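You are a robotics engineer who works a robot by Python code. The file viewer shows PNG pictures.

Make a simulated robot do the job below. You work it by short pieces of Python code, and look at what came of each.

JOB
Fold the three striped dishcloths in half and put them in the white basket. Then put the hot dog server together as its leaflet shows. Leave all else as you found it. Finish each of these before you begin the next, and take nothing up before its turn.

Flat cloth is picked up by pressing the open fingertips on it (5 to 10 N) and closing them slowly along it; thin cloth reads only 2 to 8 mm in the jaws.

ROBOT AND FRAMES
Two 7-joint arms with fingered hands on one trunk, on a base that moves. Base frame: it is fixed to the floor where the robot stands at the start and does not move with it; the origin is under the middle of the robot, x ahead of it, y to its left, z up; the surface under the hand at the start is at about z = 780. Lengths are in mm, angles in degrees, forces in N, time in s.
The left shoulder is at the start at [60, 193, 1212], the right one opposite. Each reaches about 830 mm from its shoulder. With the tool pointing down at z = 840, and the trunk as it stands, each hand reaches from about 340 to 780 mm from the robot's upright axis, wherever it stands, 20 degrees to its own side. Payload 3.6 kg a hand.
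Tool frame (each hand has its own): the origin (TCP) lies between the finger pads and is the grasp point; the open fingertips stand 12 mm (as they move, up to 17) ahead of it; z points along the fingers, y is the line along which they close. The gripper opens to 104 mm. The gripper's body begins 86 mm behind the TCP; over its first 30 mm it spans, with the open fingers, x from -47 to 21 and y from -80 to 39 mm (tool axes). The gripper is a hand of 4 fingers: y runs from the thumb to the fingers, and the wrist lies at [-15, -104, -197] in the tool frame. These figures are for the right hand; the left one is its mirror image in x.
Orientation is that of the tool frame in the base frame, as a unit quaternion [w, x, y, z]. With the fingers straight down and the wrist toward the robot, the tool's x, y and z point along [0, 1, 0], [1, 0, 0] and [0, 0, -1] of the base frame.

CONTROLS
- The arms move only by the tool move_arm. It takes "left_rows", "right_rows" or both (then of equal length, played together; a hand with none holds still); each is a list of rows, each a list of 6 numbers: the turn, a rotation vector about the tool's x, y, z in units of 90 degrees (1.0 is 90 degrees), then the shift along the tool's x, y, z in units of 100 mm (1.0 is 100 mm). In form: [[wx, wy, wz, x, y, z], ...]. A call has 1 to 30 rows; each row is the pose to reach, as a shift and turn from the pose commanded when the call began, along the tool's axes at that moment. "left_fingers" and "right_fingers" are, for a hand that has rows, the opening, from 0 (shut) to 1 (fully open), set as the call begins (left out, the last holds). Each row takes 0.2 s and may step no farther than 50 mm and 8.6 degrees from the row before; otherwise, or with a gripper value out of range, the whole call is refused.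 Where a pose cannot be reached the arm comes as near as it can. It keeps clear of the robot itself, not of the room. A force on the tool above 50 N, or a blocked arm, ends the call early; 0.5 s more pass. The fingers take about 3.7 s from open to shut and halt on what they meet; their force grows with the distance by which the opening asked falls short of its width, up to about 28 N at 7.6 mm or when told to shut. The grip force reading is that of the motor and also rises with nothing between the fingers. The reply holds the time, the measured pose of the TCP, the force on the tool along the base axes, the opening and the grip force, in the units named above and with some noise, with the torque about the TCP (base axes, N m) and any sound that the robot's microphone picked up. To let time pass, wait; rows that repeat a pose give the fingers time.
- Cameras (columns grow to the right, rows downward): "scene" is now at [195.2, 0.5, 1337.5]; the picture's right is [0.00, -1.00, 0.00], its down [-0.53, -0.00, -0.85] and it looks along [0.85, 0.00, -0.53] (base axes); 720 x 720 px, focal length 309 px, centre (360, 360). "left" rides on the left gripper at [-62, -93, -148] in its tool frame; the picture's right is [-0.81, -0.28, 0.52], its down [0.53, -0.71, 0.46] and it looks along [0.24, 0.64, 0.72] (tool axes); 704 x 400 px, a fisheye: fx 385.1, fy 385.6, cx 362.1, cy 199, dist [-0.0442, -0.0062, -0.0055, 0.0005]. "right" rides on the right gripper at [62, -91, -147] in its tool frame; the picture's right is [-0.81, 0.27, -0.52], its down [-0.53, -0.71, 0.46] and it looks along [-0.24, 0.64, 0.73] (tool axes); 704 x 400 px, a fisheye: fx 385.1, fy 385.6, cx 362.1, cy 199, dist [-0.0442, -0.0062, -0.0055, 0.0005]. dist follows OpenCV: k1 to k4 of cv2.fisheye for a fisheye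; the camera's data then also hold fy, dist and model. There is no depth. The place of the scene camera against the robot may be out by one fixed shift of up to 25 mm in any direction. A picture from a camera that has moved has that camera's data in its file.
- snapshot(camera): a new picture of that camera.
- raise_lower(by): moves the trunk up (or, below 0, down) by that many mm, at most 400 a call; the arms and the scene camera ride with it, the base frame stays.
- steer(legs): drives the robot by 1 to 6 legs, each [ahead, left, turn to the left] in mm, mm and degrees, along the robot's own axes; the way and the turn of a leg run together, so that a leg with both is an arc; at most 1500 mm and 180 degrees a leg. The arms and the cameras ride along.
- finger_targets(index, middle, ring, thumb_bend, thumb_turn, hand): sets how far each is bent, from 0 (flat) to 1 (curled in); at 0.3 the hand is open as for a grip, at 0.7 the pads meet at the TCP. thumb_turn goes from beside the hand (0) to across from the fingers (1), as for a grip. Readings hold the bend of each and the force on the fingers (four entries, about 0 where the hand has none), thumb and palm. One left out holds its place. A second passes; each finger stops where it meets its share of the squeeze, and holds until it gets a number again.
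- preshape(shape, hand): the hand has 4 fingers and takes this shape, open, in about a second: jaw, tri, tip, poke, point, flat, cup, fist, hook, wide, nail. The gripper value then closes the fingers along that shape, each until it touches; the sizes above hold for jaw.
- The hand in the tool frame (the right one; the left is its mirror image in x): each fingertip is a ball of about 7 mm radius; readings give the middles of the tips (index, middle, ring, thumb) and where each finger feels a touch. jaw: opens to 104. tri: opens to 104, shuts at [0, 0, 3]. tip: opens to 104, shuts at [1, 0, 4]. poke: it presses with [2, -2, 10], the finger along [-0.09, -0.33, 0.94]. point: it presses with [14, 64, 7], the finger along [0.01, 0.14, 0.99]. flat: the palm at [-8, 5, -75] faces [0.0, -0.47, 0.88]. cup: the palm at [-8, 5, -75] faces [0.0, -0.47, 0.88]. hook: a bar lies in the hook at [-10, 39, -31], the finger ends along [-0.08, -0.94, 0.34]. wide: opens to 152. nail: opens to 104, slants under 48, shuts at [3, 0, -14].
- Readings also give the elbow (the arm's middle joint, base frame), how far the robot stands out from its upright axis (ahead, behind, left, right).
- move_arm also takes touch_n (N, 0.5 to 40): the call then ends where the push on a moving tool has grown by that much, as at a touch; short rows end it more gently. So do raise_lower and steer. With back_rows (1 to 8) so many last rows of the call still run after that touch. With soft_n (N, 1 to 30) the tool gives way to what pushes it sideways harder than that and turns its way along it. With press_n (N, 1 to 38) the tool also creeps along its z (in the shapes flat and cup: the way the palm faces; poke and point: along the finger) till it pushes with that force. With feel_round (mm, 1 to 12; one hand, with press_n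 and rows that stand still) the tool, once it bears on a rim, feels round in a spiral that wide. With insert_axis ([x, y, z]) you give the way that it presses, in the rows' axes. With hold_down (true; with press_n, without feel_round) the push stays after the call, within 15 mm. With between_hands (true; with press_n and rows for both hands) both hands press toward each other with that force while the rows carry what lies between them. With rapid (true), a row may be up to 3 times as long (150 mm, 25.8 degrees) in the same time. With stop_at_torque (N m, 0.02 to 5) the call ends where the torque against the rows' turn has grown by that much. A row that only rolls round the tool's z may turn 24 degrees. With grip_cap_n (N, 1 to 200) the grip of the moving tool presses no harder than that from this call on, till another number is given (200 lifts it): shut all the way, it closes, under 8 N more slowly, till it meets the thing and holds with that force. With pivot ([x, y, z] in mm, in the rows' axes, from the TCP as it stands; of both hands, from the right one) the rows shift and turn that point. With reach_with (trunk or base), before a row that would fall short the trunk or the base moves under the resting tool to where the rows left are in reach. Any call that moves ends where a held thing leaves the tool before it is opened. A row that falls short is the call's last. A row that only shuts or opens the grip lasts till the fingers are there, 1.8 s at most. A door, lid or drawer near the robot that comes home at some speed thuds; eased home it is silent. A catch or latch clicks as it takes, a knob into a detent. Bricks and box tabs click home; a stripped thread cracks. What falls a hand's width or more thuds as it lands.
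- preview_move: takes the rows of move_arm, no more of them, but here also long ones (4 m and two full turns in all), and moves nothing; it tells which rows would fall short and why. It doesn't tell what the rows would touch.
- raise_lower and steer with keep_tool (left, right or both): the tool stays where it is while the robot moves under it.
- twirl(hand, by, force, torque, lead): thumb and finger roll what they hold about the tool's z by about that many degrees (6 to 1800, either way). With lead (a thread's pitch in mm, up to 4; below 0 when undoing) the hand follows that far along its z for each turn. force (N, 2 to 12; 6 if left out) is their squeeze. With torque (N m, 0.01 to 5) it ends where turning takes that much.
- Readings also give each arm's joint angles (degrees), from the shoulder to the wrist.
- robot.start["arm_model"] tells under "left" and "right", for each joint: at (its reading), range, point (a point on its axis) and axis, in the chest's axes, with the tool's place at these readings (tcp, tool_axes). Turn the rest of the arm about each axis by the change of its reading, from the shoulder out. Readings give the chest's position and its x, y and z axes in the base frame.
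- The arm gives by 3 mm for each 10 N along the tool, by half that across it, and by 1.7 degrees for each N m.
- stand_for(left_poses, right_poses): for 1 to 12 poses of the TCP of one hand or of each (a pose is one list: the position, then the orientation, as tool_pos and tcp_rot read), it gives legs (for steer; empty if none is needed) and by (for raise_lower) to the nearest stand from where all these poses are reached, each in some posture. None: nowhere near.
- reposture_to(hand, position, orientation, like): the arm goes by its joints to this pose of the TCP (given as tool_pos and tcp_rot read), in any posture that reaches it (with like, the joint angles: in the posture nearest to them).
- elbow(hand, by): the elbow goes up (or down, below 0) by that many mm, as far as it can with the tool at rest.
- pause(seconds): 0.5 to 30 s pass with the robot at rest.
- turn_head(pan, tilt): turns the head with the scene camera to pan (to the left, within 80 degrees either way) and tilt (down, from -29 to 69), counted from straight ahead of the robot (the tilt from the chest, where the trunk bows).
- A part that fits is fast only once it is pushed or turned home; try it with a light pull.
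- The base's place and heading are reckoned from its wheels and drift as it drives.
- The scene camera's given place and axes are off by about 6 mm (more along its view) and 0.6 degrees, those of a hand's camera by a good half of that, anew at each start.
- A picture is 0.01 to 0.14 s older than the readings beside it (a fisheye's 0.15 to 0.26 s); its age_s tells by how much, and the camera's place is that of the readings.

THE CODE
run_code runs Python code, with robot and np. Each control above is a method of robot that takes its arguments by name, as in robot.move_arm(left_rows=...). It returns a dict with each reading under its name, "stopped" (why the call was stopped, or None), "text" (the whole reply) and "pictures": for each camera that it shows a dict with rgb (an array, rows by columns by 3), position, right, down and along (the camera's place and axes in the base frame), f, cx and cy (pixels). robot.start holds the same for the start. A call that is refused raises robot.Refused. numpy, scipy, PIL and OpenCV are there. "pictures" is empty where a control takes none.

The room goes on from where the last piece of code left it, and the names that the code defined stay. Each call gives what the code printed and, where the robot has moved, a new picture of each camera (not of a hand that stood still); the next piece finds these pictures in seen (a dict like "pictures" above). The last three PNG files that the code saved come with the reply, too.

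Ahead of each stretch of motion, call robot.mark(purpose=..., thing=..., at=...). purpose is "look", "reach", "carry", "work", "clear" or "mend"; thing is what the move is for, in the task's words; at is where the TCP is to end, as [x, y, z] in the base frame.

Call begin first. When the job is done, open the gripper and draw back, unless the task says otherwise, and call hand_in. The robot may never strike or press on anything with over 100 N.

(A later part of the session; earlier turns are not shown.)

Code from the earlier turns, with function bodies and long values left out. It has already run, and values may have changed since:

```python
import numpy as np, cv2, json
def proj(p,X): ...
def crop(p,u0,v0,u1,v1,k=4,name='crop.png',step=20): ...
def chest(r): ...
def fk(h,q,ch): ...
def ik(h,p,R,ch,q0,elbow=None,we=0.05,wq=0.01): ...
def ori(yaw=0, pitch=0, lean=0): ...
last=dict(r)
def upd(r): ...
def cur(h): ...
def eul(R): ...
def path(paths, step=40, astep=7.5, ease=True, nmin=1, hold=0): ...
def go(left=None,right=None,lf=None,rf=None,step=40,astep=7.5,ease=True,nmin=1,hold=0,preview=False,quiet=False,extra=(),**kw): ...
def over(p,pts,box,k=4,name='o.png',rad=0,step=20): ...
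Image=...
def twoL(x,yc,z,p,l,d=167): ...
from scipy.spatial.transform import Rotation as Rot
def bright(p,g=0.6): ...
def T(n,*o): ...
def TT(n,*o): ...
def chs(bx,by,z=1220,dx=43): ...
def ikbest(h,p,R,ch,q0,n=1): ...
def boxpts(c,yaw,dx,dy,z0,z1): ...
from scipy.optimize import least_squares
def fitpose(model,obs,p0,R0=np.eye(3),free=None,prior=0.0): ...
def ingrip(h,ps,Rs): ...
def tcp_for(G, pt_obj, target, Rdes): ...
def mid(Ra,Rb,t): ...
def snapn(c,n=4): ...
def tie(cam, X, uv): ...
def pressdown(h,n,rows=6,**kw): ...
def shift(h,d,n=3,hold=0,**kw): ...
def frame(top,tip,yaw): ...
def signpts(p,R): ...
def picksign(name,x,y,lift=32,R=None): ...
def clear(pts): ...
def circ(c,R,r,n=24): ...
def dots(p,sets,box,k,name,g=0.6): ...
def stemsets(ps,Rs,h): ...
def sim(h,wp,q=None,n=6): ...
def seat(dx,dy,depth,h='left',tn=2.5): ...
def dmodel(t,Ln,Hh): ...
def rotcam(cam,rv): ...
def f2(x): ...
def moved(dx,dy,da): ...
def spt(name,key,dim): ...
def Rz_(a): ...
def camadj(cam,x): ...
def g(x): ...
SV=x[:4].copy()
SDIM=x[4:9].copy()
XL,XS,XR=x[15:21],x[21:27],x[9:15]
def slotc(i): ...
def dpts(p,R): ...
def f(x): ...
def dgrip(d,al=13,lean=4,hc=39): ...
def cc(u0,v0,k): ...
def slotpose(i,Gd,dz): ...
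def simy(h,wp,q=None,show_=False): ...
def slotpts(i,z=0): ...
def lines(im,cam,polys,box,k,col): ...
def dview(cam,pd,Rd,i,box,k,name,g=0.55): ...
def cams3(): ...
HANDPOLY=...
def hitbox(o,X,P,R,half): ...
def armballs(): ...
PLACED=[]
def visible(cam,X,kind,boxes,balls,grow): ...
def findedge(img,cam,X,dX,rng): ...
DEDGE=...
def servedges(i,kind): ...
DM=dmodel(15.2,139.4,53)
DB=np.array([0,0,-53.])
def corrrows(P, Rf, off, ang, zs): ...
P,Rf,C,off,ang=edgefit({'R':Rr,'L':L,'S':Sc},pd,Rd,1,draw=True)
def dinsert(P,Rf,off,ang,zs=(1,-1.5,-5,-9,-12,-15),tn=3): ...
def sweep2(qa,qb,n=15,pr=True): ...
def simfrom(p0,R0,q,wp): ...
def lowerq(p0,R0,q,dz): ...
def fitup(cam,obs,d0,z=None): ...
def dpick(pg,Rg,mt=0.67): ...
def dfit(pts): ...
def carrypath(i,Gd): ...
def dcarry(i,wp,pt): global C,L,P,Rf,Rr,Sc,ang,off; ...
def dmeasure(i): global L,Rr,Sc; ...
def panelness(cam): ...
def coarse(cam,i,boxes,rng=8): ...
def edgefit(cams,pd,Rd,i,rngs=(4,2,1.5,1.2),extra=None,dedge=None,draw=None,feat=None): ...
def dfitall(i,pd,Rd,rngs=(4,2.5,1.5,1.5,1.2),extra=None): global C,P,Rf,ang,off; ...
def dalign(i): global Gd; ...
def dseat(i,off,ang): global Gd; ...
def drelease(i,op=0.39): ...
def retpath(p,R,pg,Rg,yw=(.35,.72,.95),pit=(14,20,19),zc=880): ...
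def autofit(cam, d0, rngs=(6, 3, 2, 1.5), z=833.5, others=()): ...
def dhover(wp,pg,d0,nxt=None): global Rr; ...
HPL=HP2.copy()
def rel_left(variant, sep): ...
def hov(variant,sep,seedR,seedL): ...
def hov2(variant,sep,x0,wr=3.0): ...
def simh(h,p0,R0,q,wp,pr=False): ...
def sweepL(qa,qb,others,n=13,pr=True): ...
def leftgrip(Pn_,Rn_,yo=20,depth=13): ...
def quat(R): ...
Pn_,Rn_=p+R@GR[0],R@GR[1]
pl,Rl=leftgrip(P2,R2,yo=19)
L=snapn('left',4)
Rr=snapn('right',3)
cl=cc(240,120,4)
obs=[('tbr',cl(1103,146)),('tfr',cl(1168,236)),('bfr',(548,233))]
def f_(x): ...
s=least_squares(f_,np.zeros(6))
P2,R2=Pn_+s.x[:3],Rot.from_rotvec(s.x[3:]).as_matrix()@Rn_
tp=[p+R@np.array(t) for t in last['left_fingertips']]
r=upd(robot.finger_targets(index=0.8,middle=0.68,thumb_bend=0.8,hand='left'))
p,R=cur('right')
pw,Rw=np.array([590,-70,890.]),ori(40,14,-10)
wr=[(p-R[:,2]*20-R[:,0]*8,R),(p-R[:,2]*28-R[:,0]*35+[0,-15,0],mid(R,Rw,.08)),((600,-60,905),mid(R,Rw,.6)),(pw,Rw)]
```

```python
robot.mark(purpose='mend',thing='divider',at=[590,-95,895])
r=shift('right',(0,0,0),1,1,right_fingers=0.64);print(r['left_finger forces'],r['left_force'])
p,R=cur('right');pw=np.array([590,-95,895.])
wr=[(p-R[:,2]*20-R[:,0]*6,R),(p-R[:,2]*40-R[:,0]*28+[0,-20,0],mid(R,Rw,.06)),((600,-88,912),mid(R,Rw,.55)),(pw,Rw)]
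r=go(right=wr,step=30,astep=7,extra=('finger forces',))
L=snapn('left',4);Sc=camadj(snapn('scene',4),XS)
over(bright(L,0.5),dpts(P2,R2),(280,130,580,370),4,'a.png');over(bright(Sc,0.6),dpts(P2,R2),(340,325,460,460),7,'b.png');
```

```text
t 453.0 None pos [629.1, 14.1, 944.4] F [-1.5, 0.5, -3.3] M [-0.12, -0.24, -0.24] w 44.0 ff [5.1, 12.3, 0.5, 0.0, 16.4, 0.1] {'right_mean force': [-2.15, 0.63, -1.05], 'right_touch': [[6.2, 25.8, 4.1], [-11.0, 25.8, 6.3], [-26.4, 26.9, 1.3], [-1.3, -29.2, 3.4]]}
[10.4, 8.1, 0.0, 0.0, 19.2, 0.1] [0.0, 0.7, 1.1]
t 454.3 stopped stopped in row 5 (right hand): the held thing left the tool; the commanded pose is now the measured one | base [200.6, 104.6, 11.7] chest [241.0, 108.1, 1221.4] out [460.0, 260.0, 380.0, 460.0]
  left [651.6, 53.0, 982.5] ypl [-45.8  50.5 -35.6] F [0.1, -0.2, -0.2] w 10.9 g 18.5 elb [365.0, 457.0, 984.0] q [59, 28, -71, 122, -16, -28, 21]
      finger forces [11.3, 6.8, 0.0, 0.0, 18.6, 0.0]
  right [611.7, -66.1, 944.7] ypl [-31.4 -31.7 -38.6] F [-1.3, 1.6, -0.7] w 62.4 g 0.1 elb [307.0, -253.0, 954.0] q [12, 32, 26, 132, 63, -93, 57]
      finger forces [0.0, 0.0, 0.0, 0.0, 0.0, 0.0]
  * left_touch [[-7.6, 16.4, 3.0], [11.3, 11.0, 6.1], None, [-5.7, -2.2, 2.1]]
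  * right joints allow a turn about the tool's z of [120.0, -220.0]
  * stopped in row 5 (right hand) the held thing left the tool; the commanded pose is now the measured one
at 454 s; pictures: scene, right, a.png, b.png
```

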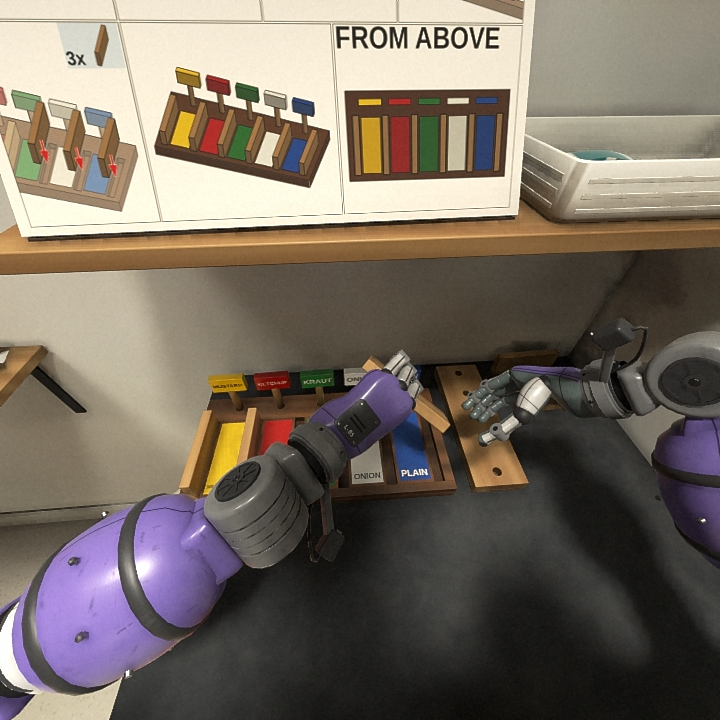

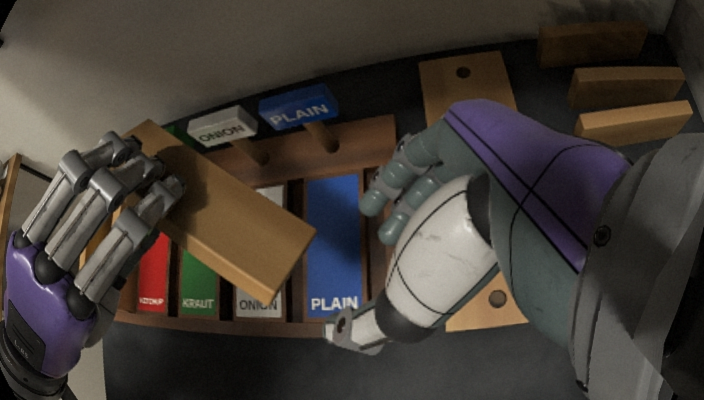

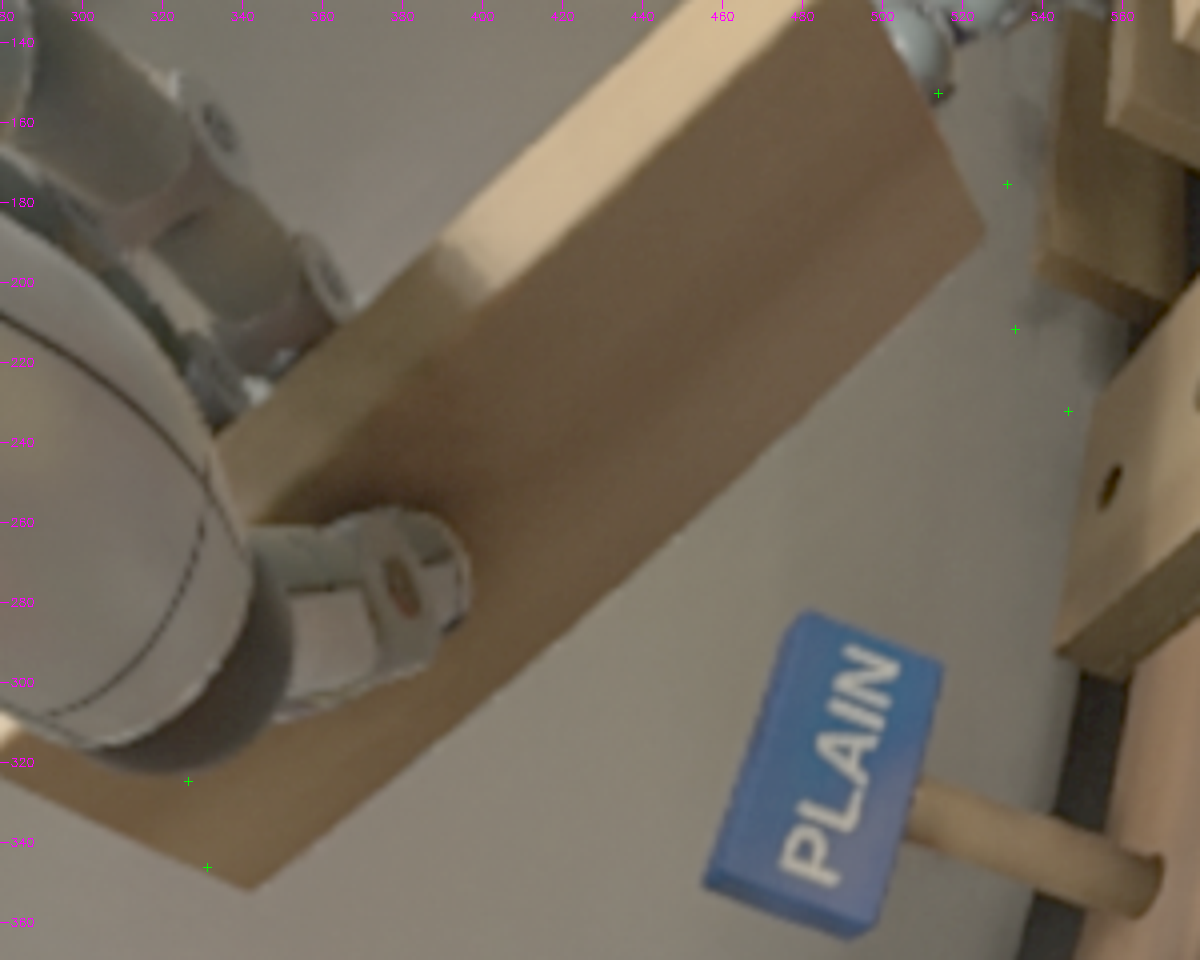

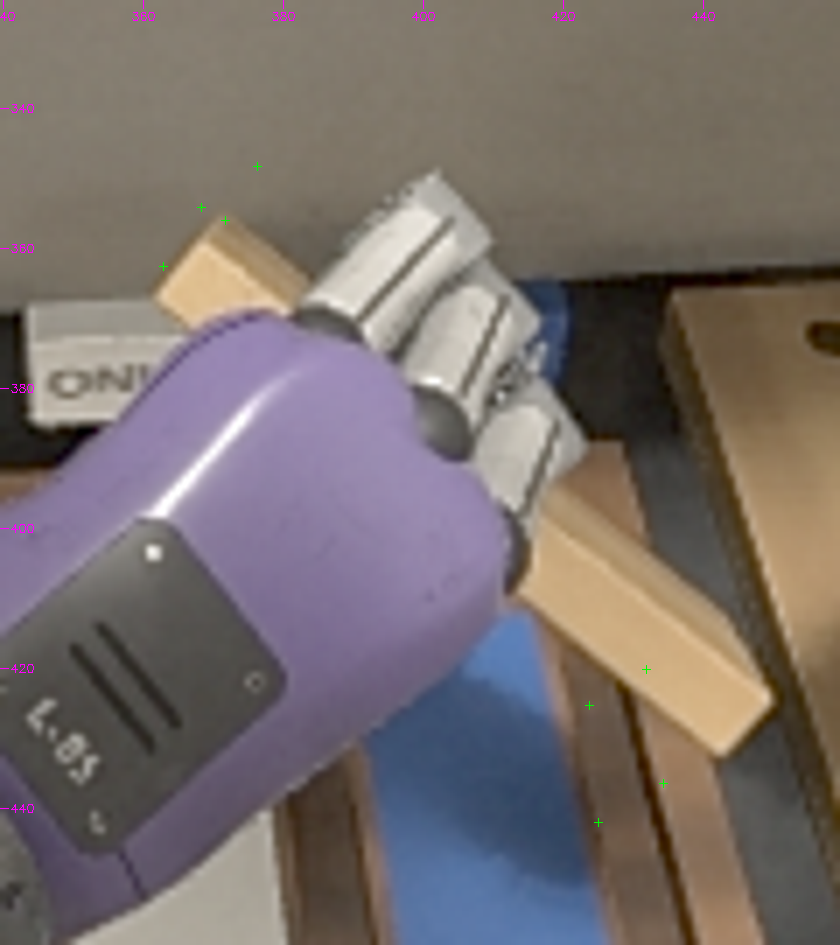

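```python
r=go(right=[((600,-88,915),mid(cur('right')[1],Rw,.5)),(pw,Rw)],rf=0.39,step=30,astep=7,hold=1,extra=('finger forces',))
L=snapn('left',4);Sc=camadj(snapn('scene',4),XS)
crop(bright(L,0.5),240,80,550,370,4,'a.png');crop(bright(Sc,0.6),340,325,460,460,7,'b.png');
```

```text
t 457.3 stopped None | base [200.6, 104.6, 11.7] chest [241.2, 108.2, 1221.2] out [460.0, 260.0, 380.0, 460.0]
  left [651.7, 53.0, 982.2] ypl [-45.9  50.4 -35.5] F [0.2, -0.3, 0.0] w 10.9 g 18.0 elb [365.0, 457.0, 983.0] q [59, 28, -71, 122, -16, -28, 21]
      finger forces [11.2, 6.7, 0.0, 0.0, 18.6, 0.0]
  right [590.2, -95.0, 895.2] ypl [39.8 14.  -9.8] F [-0.8, 0.6, -0.1] w 40.3 g 0.1 elb [229.0, -267.0, 974.0] q [-5, 31, 30, 132, 71, -67, -22]
      finger forces [0.0, 0.0, 0.1, 0.1, 0.0, 0.0]
  * left_touch [[-7.8, 16.1, 3.2], [11.7, 10.6, 5.3], None, [-5.6, -1.6, 1.7]]
  * right joints allow a turn about the tool's z of [30.0, -200.0]
at 457 s; pictures: scene, right, a.png, b.png
```

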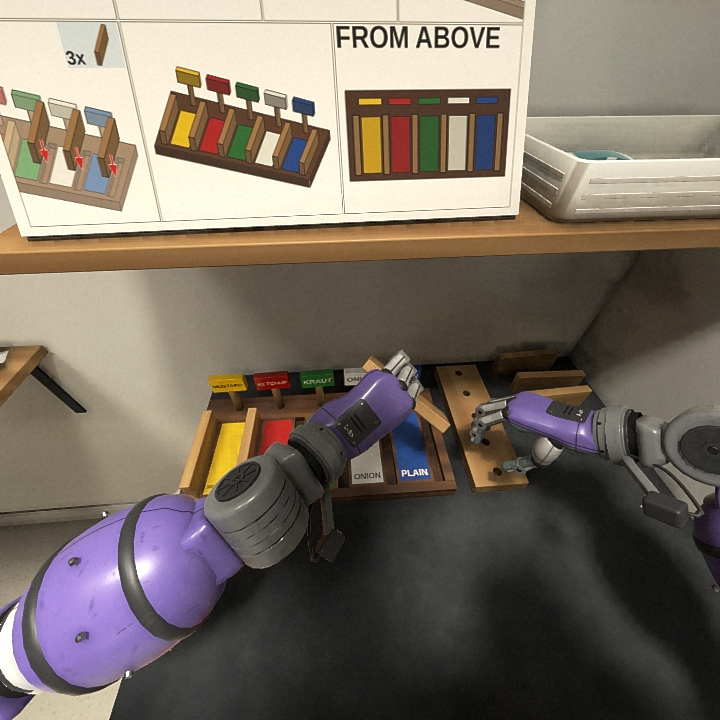

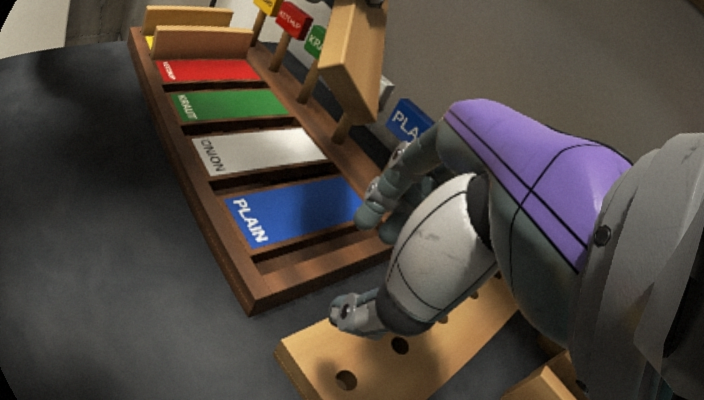

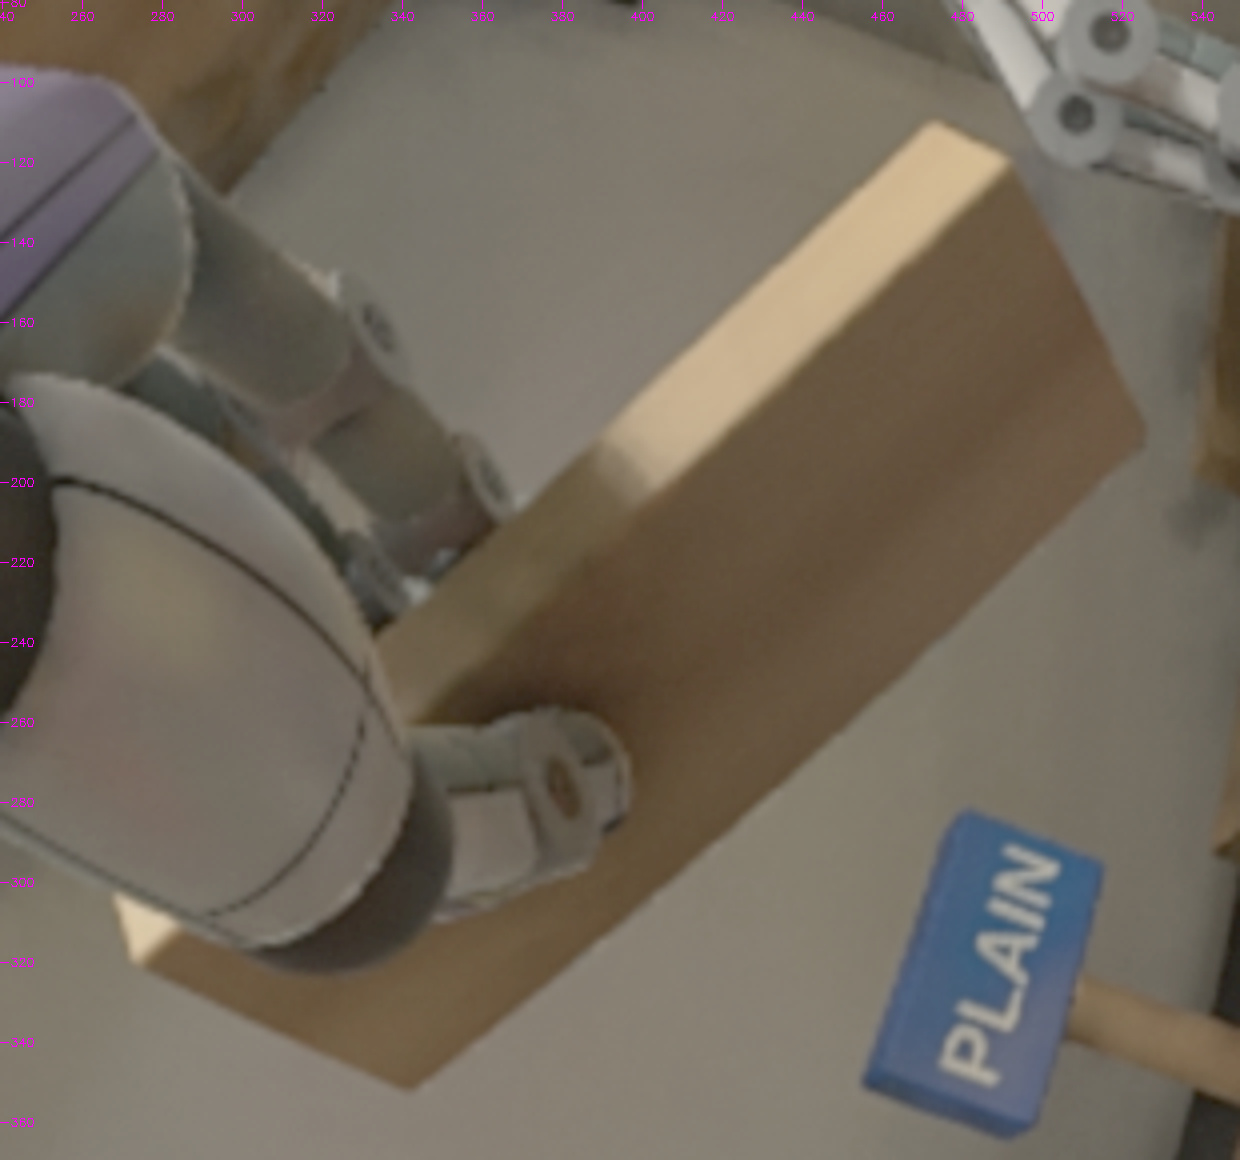

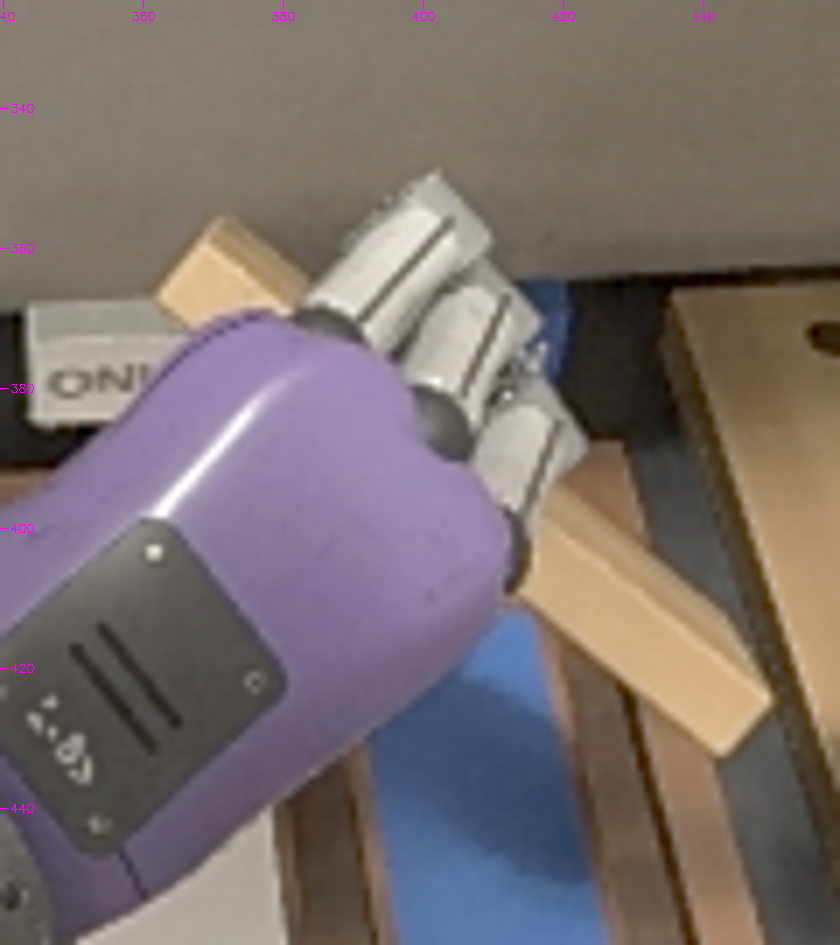

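```python
cl=cc(240,80,4);cs=cc(340,325,7)
obs=[(L,'tbr',*cl(935,115)),(L,'tfr',*cl(1012,160)),(L,'bfr',*cl(1151,437)),(L,'bfl',*cl(411,1094)),(L,'tfl',*cl(133,967)),(Sc,'tfl',*cs(153,294)),(Sc,'tfr',*cs(724,760)),(Sc,'tbr',*cs(778,703))]
P3,R3,_=fitpose(DM,obs,P2,R2)
GL=ingrip('left',P3,R3)
def slotposeL(i,G,dz): return tcp_for(G,DB,slotc(i)+[0,0,dz],Rz_(-90+SV[3]))
pt,Rt=slotposeL(3,GL,7);print(pt,eul(Rt))
p,R=cur('left')
wl=[((650,120,965),mid(R,Rt,.35)),((pt[0]-8,195,915),mid(R,Rt,.85)),(pt+[0,0,25],Rt),(pt,Rt)]
simh('left',p,R,last['left_joint angles'],wl,pr=True)
out=path({'left':wl})['left']
print('divider xmax',max(max(v[0] for v in dpts(a+B@GL[0],B@GL[1])) for a,B in out))
Pn=HPL[:,:3]@Rt.T+pt-[0,0,19];print('signs',min(np.linalg.norm(np.maximum(0,np.maximum([752,-28,780]-X_,X_-[770,356,902])))-rr for X_,rr in zip(Pn,HPL[:,3])),'D2',min(np.linalg.norm(np.maximum(0,np.maximum([591,280,780]-X_,X_-[731,296,850])))-rr for X_,rr in zip(Pn,HPL[:,3])))
```

```text
pos [632.3  36.5 987.8] yaw,pitch,roll [-59.4 -40.   32.9] extra [] res [-0.2, 1.1, -0.3, 0.6, 0.8, -1.2, -0.9, 0.3, -0.1, 0.6, 1.5, -0.2, 1.0, 0.9, 1.1, 0.7]
[680.6 214.4 853.5] [-103.7    9.6   -2.7]
[651.  65. 980.] [ 65.  32. -74. 123.  -9. -27.  21.] [ 376.  478. 1007.]
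[650.  86. 976.] [ 76.  38. -81. 123.   3. -23.  21.] [ 392.  508. 1053.]
[650. 107. 970.] [ 89.  42. -91. 121.  14. -17.  21.] [ 406.  528. 1105.]
[650. 125. 963.] [ 104.   42. -106.  118.   23.   -8.   22.] [ 422.  535. 1163.]
[653. 142. 955.] [ 94.  44. -90. 113.  92. -20. -50.] [ 407.  538. 1128.]
[658. 159. 946.] [ 92.  43. -84. 107. 105. -32. -64.] [ 410.  533. 1121.]
[664. 174. 935.] [ 92.  40. -82.  99. 113. -42. -71.] [ 420.  523. 1119.]
[670. 189. 921.] [ 93.  36. -82.  90. 117. -52. -77.] [ 434.  509. 1119.]
[677. 206. 901.] [ 93.  32. -83.  80. 120. -62. -82.] [ 450.  491. 1118.]
[681. 214. 871.] [ 93.  27. -84.  69. 121. -68. -87.] [ 464.  468. 1109.]
[681. 214. 854.] [ 91.  26. -84.  67. 120. -68. -90.] [ 464.  462. 1100.]
left 11 rows; elb y 462.4 zmin 837.7 shelf 29.0 err 0.0 limit margin 21.0 xmax 779.3 elb zmax 1162.9 q [ 91.  26. -84.  67. 120. -68. -90.] elb [ 464.  462. 1100.]
divider xmax 730.025655145073
signs 22.83736811737674 D2 15.652197782256394
at 457 s; pictures: none, as the robot has not moved
```

```python
ch=chest(last)
def lowerL(q,dz):
    _,_,pts=fk('left',q,ch);z0=pts[3][2]
    for k in range(80):
        q,e1,e2,pts=ik('left',p,R,ch,q,elbow=pts[3]+[0,0,-12],we=0.05)
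        if pts[3][2]<=z0+dz: break
    print(np.round(q),np.round(pts[3]));return q
q0=np.array(last['left_joint angles'])
simh('left',p,R,lowerL(q0,-50),wl,pr=True)
for Rm in (ori(-60,20,-28),ori(-55,15,-15),ori(-75,45,-10)):
    w_=[((650,120,960),Rm),((pt[0]-8,195,915),mid(Rm,Rt,.75)),(pt+[0,0,25],Rt),(pt,Rt)];simh('left',p,R,q0,w_)
```

```text
[ 42.  20. -53. 122.  12. -27. -20.] [311. 407. 932.]
[651.  65. 980.] [ 47.  25. -54. 123.  19. -29. -20.] [325. 432. 948.]
[650.  86. 976.] [ 56.  32. -58. 123.  32. -29. -21.] [347. 472. 984.]
[650. 107. 970.] [ 65.  38. -63. 121.  48. -28. -26.] [ 365.  503. 1023.]
[650. 125. 963.] [ 72.  41. -67. 118.  67. -29. -38.] [ 376.  519. 1051.]
[653. 142. 955.] [ 75.  41. -66. 113.  84. -36. -51.] [ 383.  522. 1062.]
[658. 159. 946.] [ 77.  39. -65. 107.  94. -44. -60.] [ 393.  517. 1067.]
[664. 174. 935.] [ 79.  37. -65.  99. 101. -53. -67.] [ 407.  509. 1071.]
[670. 189. 921.] [ 82.  34. -65.  90. 105. -62. -72.] [ 423.  496. 1076.]
[677. 206. 901.] [ 84.  30. -67.  80. 108. -70. -78.] [ 440.  479. 1079.]
[681. 214. 871.] [ 84.  25. -69.  69. 108. -76. -84.] [ 454.  458. 1076.]
[681. 214. 854.] [ 83.  24. -69.  67. 108. -75. -86.] [ 453.  453. 1069.]
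left 11 rows; elb y 432.0 zmin 837.7 shelf 30.0 err 0.0 limit margin 21.0 xmax 779.3 elb zmax 1079.2 q [ 83.  24. -69.  67. 108. -75. -86.] elb [ 453.  453. 1069.]
left 12 rows; elb y 460.9 zmin 837.7 shelf 21.0 err 0.0 limit margin 17.3 xmax 779.3 elb zmax 1138.8 q [ 89.  26. -81.  67. 117. -69. -89.] elb [ 461.  461. 1093.]
left 14 rows; elb y 456.1 zmin 837.7 shelf 12.0 err 0.0 limit margin 17.8 xmax 779.3 elb zmax 1112.3 q [ 85.  25. -73.  67. 111. -73. -87.] elb [ 456.  456. 1077.]
left 13 rows; elb y 435.7 zmin 837.7 shelf -13.0 err 0.0 limit margin 13.5 xmax 779.3 elb zmax 1226.5 q [ 115.   18. -133.   67.   -9.   53.   66.] elb [ 503.  436. 1200.]
at 457 s; pictures: none, as the robot has not moved
```

```python
robot.mark(purpose='carry',thing='divider',at=[float(v) for v in np.round(pt)])
r=upd(robot.elbow(hand='left',by=-50));print(r['stopped'],r['left_elbow'],r['left_joint angles'])
simh('left',*cur('left'),r['left_joint angles'],wl)
r=go(left=wl,step=28,astep=6,hold=1,extra=('finger forces',))
HAND='left'
HANDPOLY_R=HANDPOLY.copy();HANDPOLY_L=HANDPOLY*[-1,1]+[724,0];HANDPOLY_L=HANDPOLY_L.astype(np.int32)
DEDGE_R={k:list(v) for k,v in DEDGE.items()};sw=lambda s_:s_[:2]+{'l':'r','r':'l'}[s_[2]]
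DEDGE_L={k:[(sw(a),sw(b)) for a,b in v] for k,v in DEDGE.items()}
def armballs():
    h=HAND;p,R=cur(h);q,_,_,pts=ik(h,p,R,chest(last),np.array(last[h+'_joint angles']));sg=np.array([1 if h=='right' else -1,1,1])
    B=[(p+R@(np.array(c[:3])*sg),c[3]) for c in [(6,18,2,10),(-11,16,0,10),(-27,28,0,10),(4,-10,2,11),(6,30,-10,12),(-11,28,-12,12),(-27,38,-14,12),(6,40,-32,13),(-11,40,-32,13),(-27,45,-35,13),(4,-22,-15,14),(0,-25,-38,18),(-5,-28,-62,28),(6,35,-55,14),(-11,35,-55,14),(-27,38,-55,14),(-11,20,-80,38),(-13,-15,-100,42),(-13,-50,-125,42),(62,-91,-147,30),(-15,-75,-160,48),(-15,-104,-197,62)]]
    for a,b in ((pts[5],pts[3]),(pts[3],pts[1])): B+=[(a*(1-t)+b*t,68) for t in np.linspace(0,1,9)]
    return B
def visible(cam,X,kind,boxes,balls,grow):
    u,v=proj(cam,X);Hh,W=cam['rgb'].shape[:2]
    if not(6<u<W-6 and 6<v<Hh-6): return False
    o=np.array(cam['position'])
    if kind=='R' and cv2.pointPolygonTest(HANDPOLY_R if HAND=='right' else HANDPOLY_L,(float(u),float(v)),True)>-2: return False
    if kind=='L' and (u<385 if HAND=='right' else u>335): return False
    if kind!='R':
        d=X-o;n=np.linalg.norm(d);d=d/n
        for c,r_ in balls:
            s_=np.clip((c-o)@d,0,n)
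            if np.linalg.norm(o+d*s_-c)<r_: return False
    for (P_,R_),gr in zip(boxes,grow):
        if hitbox(o,X,P_+R_@[0,0,-26],R_,np.array([7.7,69.3,26])+gr): return False
    return True
Rr=snapn('left',4);L=snapn('right',4);Sc=camadj(snapn('scene',4),XS)
p,R=cur('left');pd=p+R@GL[0];Rd=R@GL[1];print('predicted',pd+Rd@DB-slotc(3))
pan=[SV[:3]+Rz_(SV[3])@spt(n,k,SDIM) for n in ('p2','p3','p4','p5') for k in ('nl','nr','fr','fl')]
over(bright(Rr,0.5),pan+dpts(pd,Rd),(240,80,560,400),3,'a.png');over(bright(L,0.5),pan+dpts(pd,Rd),(140,20,340,200),5,'b.png');
```

```text
None [315.0, 413.0, 937.0] [43.4, 21.2, -54.4, 122.2, 9.6, -27.1, -16.3]
left 11 rows; elb y 438.0 zmin 837.7 shelf 30.0 err 0.0 limit margin 21.0 xmax 779.3 elb zmax 1087.9 q [ 85.  25. -72.  67. 111. -73. -87.] elb [ 456.  456. 1076.]
t 461.6 stopped None | base [200.6, 104.6, 11.7] chest [241.4, 108.3, 1220.6] out [610.0, 260.0, 370.0, 460.0]
  left [680.0, 214.2, 852.7] ypl [-104.     9.5   -2.6] F [0.2, -0.3, 0.0] w 10.9 g 18.1 elb [465.0, 462.0, 1100.0] q [91, 26, -84, 67, 120, -68, -90]
      finger forces [11.4, 6.8, 0.0, 0.0, 18.2, 0.0]
  right [590.2, -95.0, 895.3] ypl [39.8 14.  -9.9] F [-0.7, 0.8, -0.2] w 40.3 g 0.1 elb [230.0, -268.0, 973.0] q [-5, 31, 30, 132, 71, -68, -22]
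      finger forces [0.0, 0.0, 0.1, 0.0, 0.0, 0.0]
  * left_touch [[-8.6, 16.0, 2.3], [10.8, 11.3, 4.7], None, [-5.3, -2.5, 1.8]]
  * left joints allow a turn about the tool's z of [100.0, -50.0]
predicted [-0.7 -0.   6.2]
at 462 s; pictures: scene, left, a.png, b.png
```

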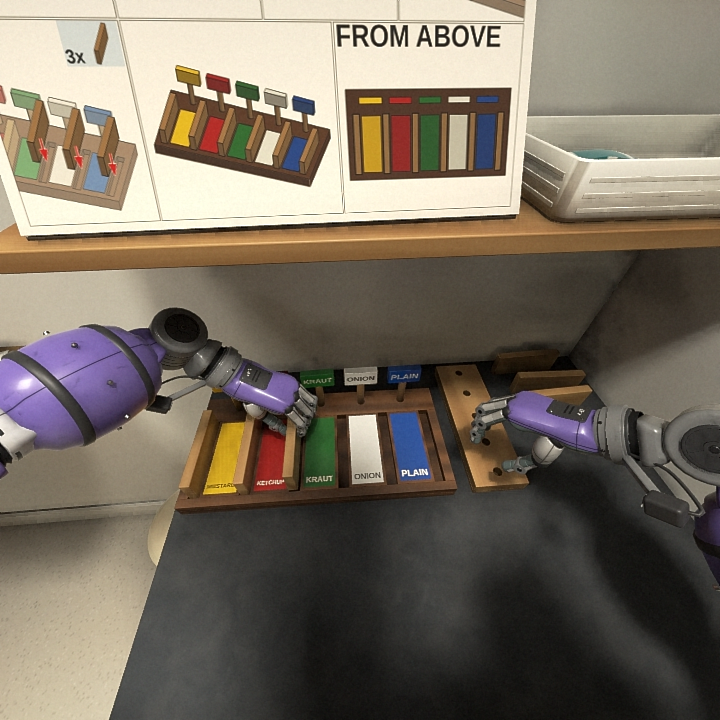

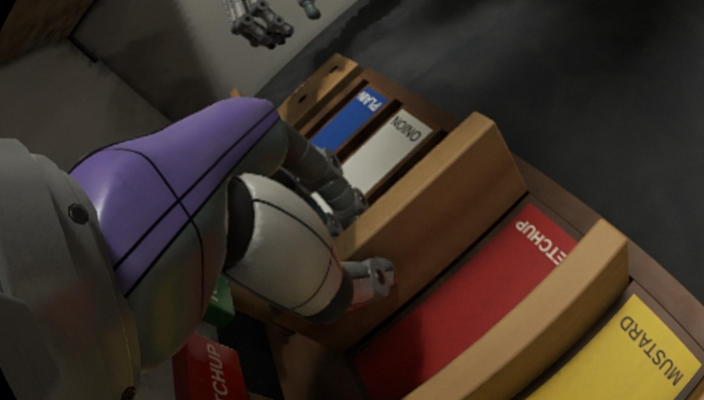

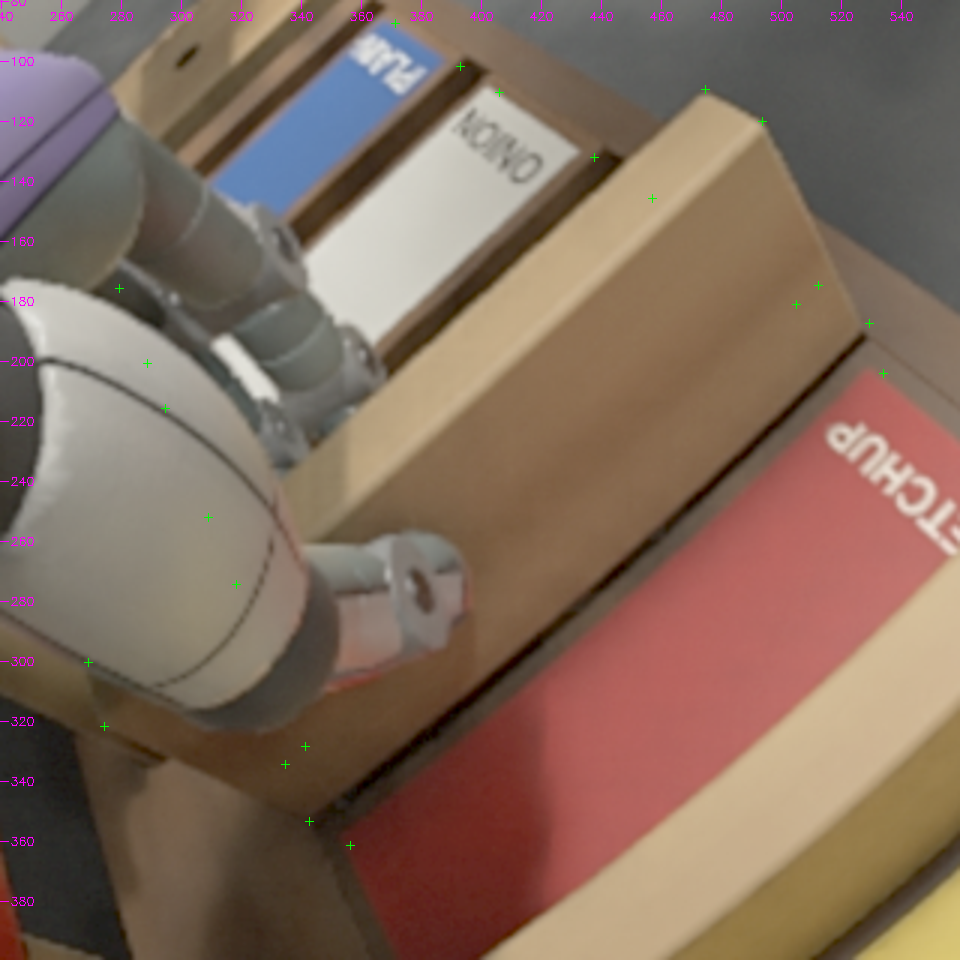

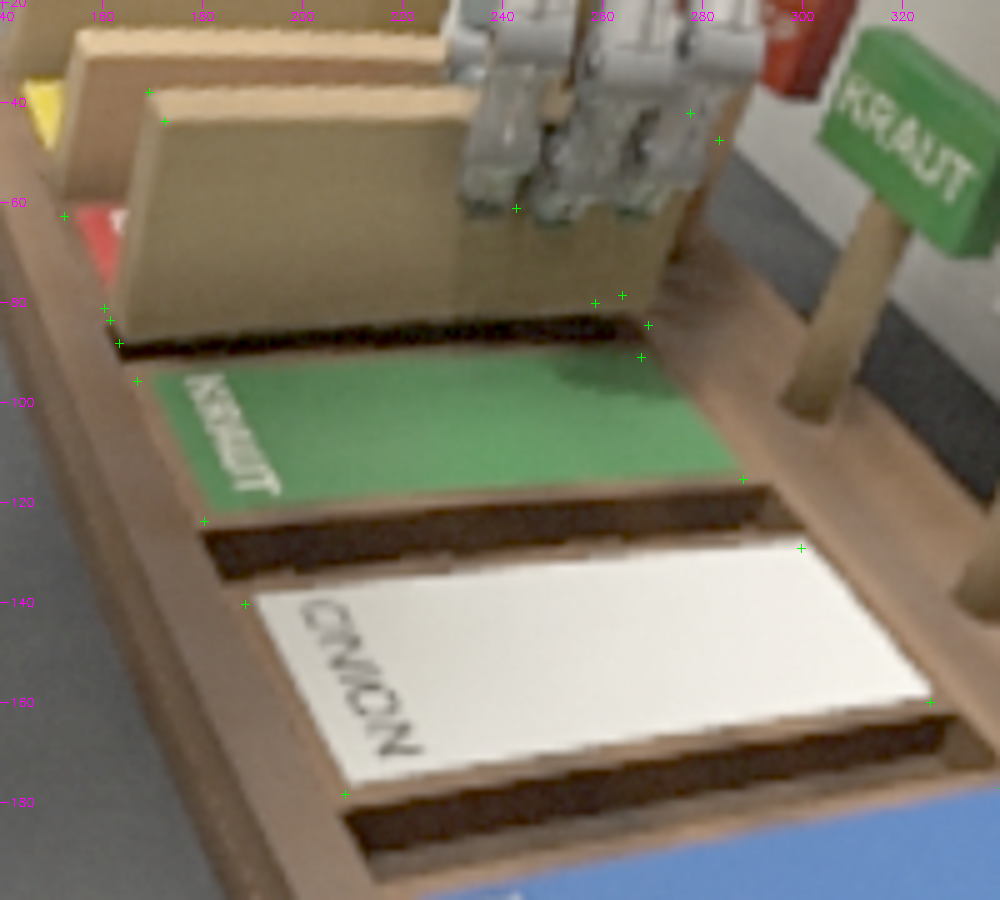

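```python
def slotR(): return Rz_((90 if HAND=='right' else -90)+SV[3])
def corrrows(P,Rf,off,ang,zs):
    p,R=cur(HAND);B=P+Rf@DB;Rc=Rot.from_rotvec(-np.radians(ang)).as_matrix();rows=[]
    for z in zs:
        Bn=B-off+[0,0,z];pn=Bn+Rc@(p-B)
        rows.append([*(np.degrees(Rot.from_matrix(R.T@Rc@R).as_rotvec())/90),*(R.T@(pn-p)/100)])
    return [[float(v) for v in r_] for r_ in rows]
def dfitall(i,pd,Rd,rngs=(4,2.5,1.5,1.5,1.2),extra=None):
    global P,Rf,C,off,ang
    Rt_=coarse(Rr,i,[(pd,Rd)]+PLACED);Rt_['rgb']=bright(Rr,0.7)['rgb']
    Rm=np.array([Rt_[k] for k in('right','down','along')]).T@np.array([Rr[k] for k in('right','down','along')]);o=np.array(Rr['position'])
    if HAND=='left': Rm=np.eye(3)
    P,Rf,C,off,ang=edgefit({'R':Rt_,'L':L,'S':Sc},o+Rm@(pd-o),Rm@Rd,i,rngs=rngs,draw=True,feat=panelness(Rr),extra=extra,dedge=DEDGE_R if HAND=='right' else DEDGE_L)
    ang=np.degrees(Rot.from_matrix(Rf@slotR().T).as_rotvec());print('angles',np.round(ang,2))
Xg=SV[:3]+Rz_(SV[3])@[0,0,0];TIE=np.array([1.8,-1.7]);L=tie(L,Xg,proj(L,Xg)+TIE);L['rgb']=bright(L,0.8)['rgb']
dfitall(3,pd,Rd,rngs=(5,3,2,1.5,1.5,1.2))
```

```text
coarse [26.8 -5.  -3. ] 80
R [(51, 0.28), (70, 0.33)] L [(64, 0.34), (94, 0.31)] S [(39, 0.21), (145, 0.2)] 
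bottom centre - slot [-0.6  2.3  4.9] rot about x,y,z [   1.7   -0.4 -179.6]
angles [-0.3 -1.1  0.4]
at 462 s; pictures: a.png, b.png, c.png
```

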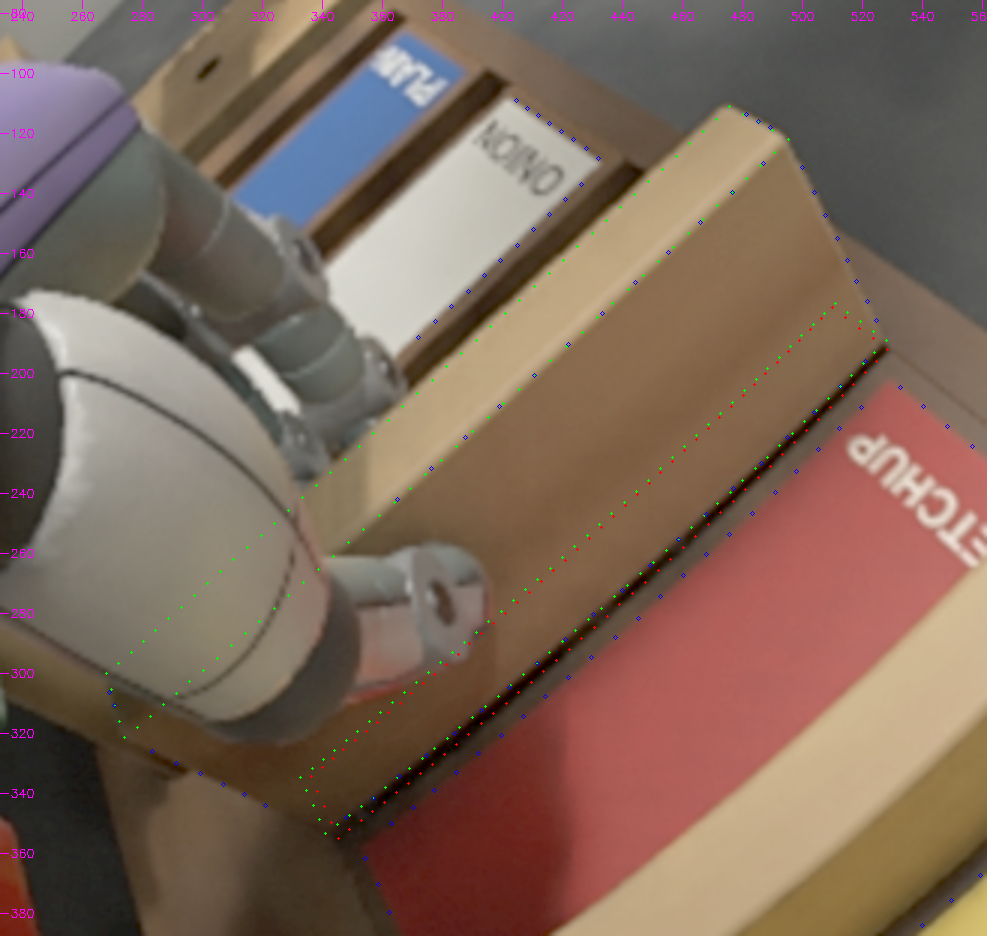

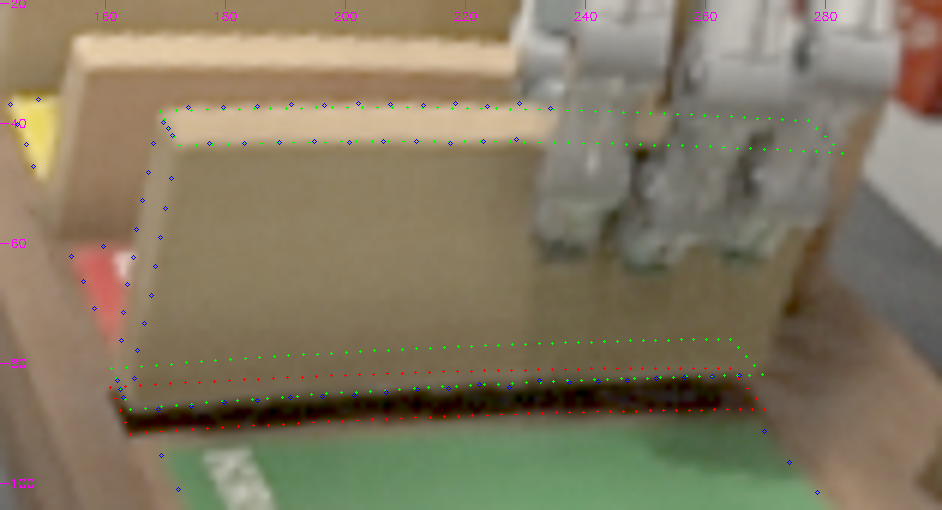

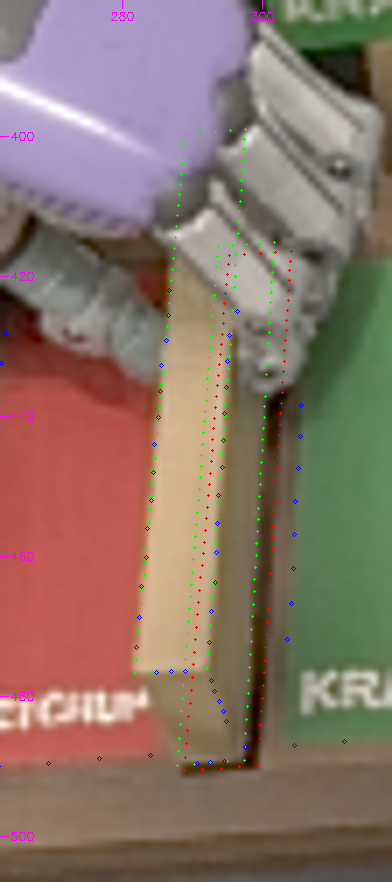

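```python
def dinsert(P,Rf,off,ang,zs=(1,-1.5,-5,-9,-12,-15),tn=3):
    h=HAND;r=upd(robot.move_arm(**{h+'_rows':corrrows(P,Rf,off,ang,list(zs))},touch_n=tn))
    print(r['stopped'],r[h+'_tool_pos'],r[h+'_force'],r[h+'_moment'],r[h+'_finger forces'],r.get('sound'));return r
GL=ingrip('left',P,Rf)
robot.mark(purpose='carry',thing='divider',at=[680.5,212,836])
dinsert(P,Rf,off,ang,zs=(3.5,1.5,-1.5,-5,-9,-12,-15))
p,R=cur('left');pd=p+R@GL[0];Rd=R@GL[1];print(pd+Rd@DB-slotc(3))
L=snapn('right',3);dview(tie(L,Xg,proj(L,Xg)+TIE),pd,Rd,3,(140,20,320,130),6,'a.png')
```

```text
None [681.6, 211.6, 834.0] [-0.4, 0.5, 1.7] [-0.05, -0.02, 0.0] [11.4, 7.0, 0.0, 0.0, 18.6, 0.1] None
[  0.3  -0.3 -13.4]
at 463 s; pictures: scene, left, a.png
```

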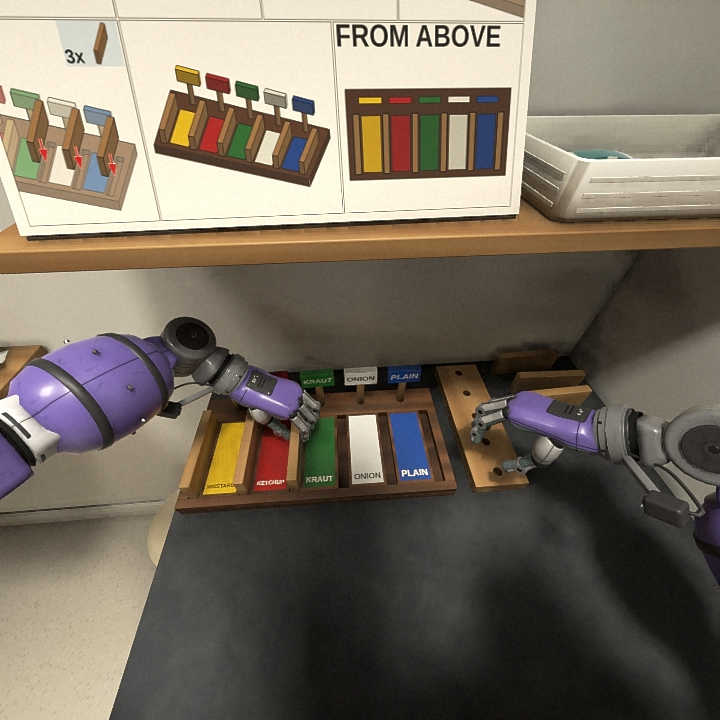

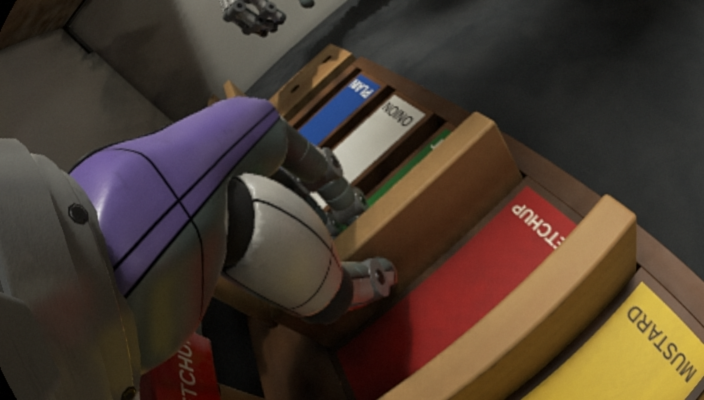

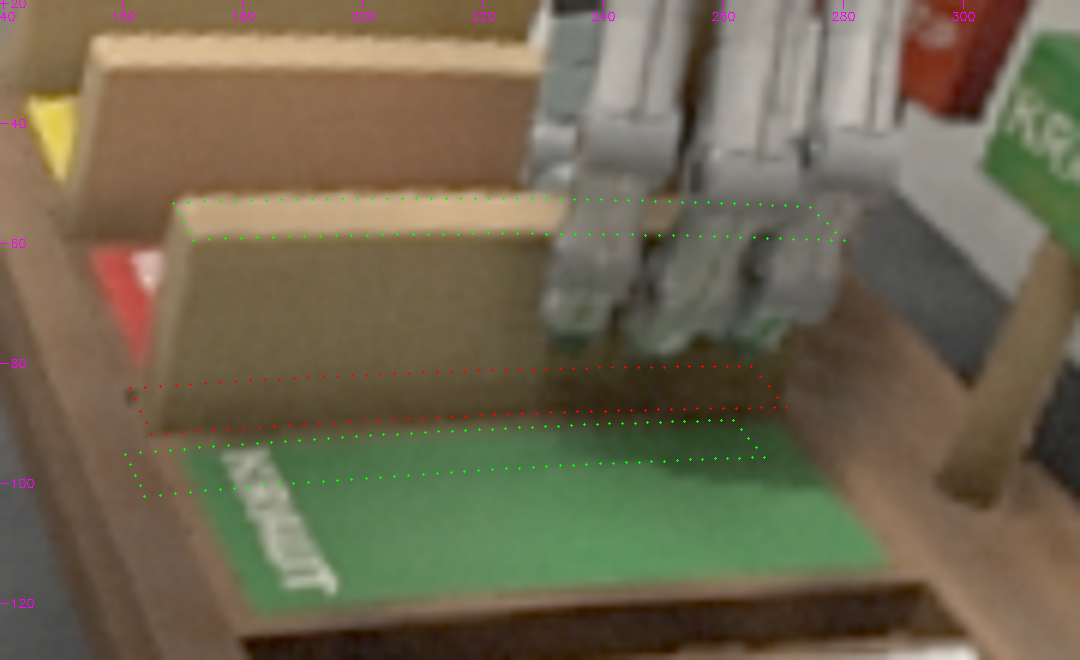

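```python
PLACED.append((slotc(3)+[0,0,53-12.2],Rz_(90+SV[3])))
robot.mark(purpose='clear',thing='divider',at=[510,340,930])
r=shift('left',(0,0,0),1,1,left_fingers=0.31)
p,R=cur('left');pk,Rk=np.array([510,345,925.]),ori(-30,15,16)
wl=[(p+[0,0,20],R),(p+[-4,2,48],R),((620,270,915),mid(R,Rk,.3)),((550,325,925),mid(R,Rk,.75)),(pk,Rk)]
simh('left',p,R,last['left_joint angles'],wl,pr=True);
```

```text
t 464.9 None pos [681.5, 211.6, 833.2] F [0.0, -0.1, 0.0] M [0.01, -0.01, -0.01] w 34.2 ff [0.1, 0.1, 0.1, 0.1, 0.0, 0.0] {'left_mean force': [-0.12, 0.17, 0.76]}
[681. 212. 854.] [ 91.  25. -84.  65. 120. -69. -89.] [ 468.  457. 1099.]
[675. 215. 886.] [ 93.  29. -83.  73. 121. -68. -83.] [ 461.  476. 1114.]
[659. 231. 900.] [ 93.  36. -83.  82. 121. -63. -75.] [ 436.  508. 1119.]
[638. 253. 910.] [ 92.  44. -83.  91. 121. -58. -69.] [ 404.  539. 1125.]
[619. 271. 915.] [ 91.  51. -83.  98. 121. -53. -64.] [ 372.  562. 1131.]
[604. 284. 919.] [ 90.  58. -83. 104. 120. -48. -59.] [ 344.  579. 1138.]
[589. 297. 921.] [ 89.  63. -84. 110. 119. -42. -53.] [ 317.  591. 1145.]
[575. 308. 923.] [ 88.  69. -85. 115. 117. -37. -47.] [ 290.  600. 1154.]
[561. 318. 925.] [ 88.  74. -86. 119. 114. -31. -41.] [ 264.  607. 1163.]
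[547. 327. 925.] [ 87.  79. -88. 124. 110. -26. -33.] [ 239.  611. 1173.]
[532. 335. 925.] [ 86.  83. -90. 128. 102. -21. -22.] [ 216.  612. 1182.]
[517. 342. 925.] [ 85.  88. -91. 132.  90. -16.  -6.] [ 193.  612. 1192.]
[510. 345. 925.] [ 84.  90. -92. 134.  81. -15.   3.] [ 184.  611. 1196.]
left 13 rows; elb y 456.9 zmin 838.3 shelf 36.0 err 0.0 limit margin 9.7 xmax 784.1 elb zmax 1196.5 q [ 84.  90. -92. 134.  81. -15.   3.] elb [ 184.  611. 1196.]
at 465 s; pictures: scene, left
```

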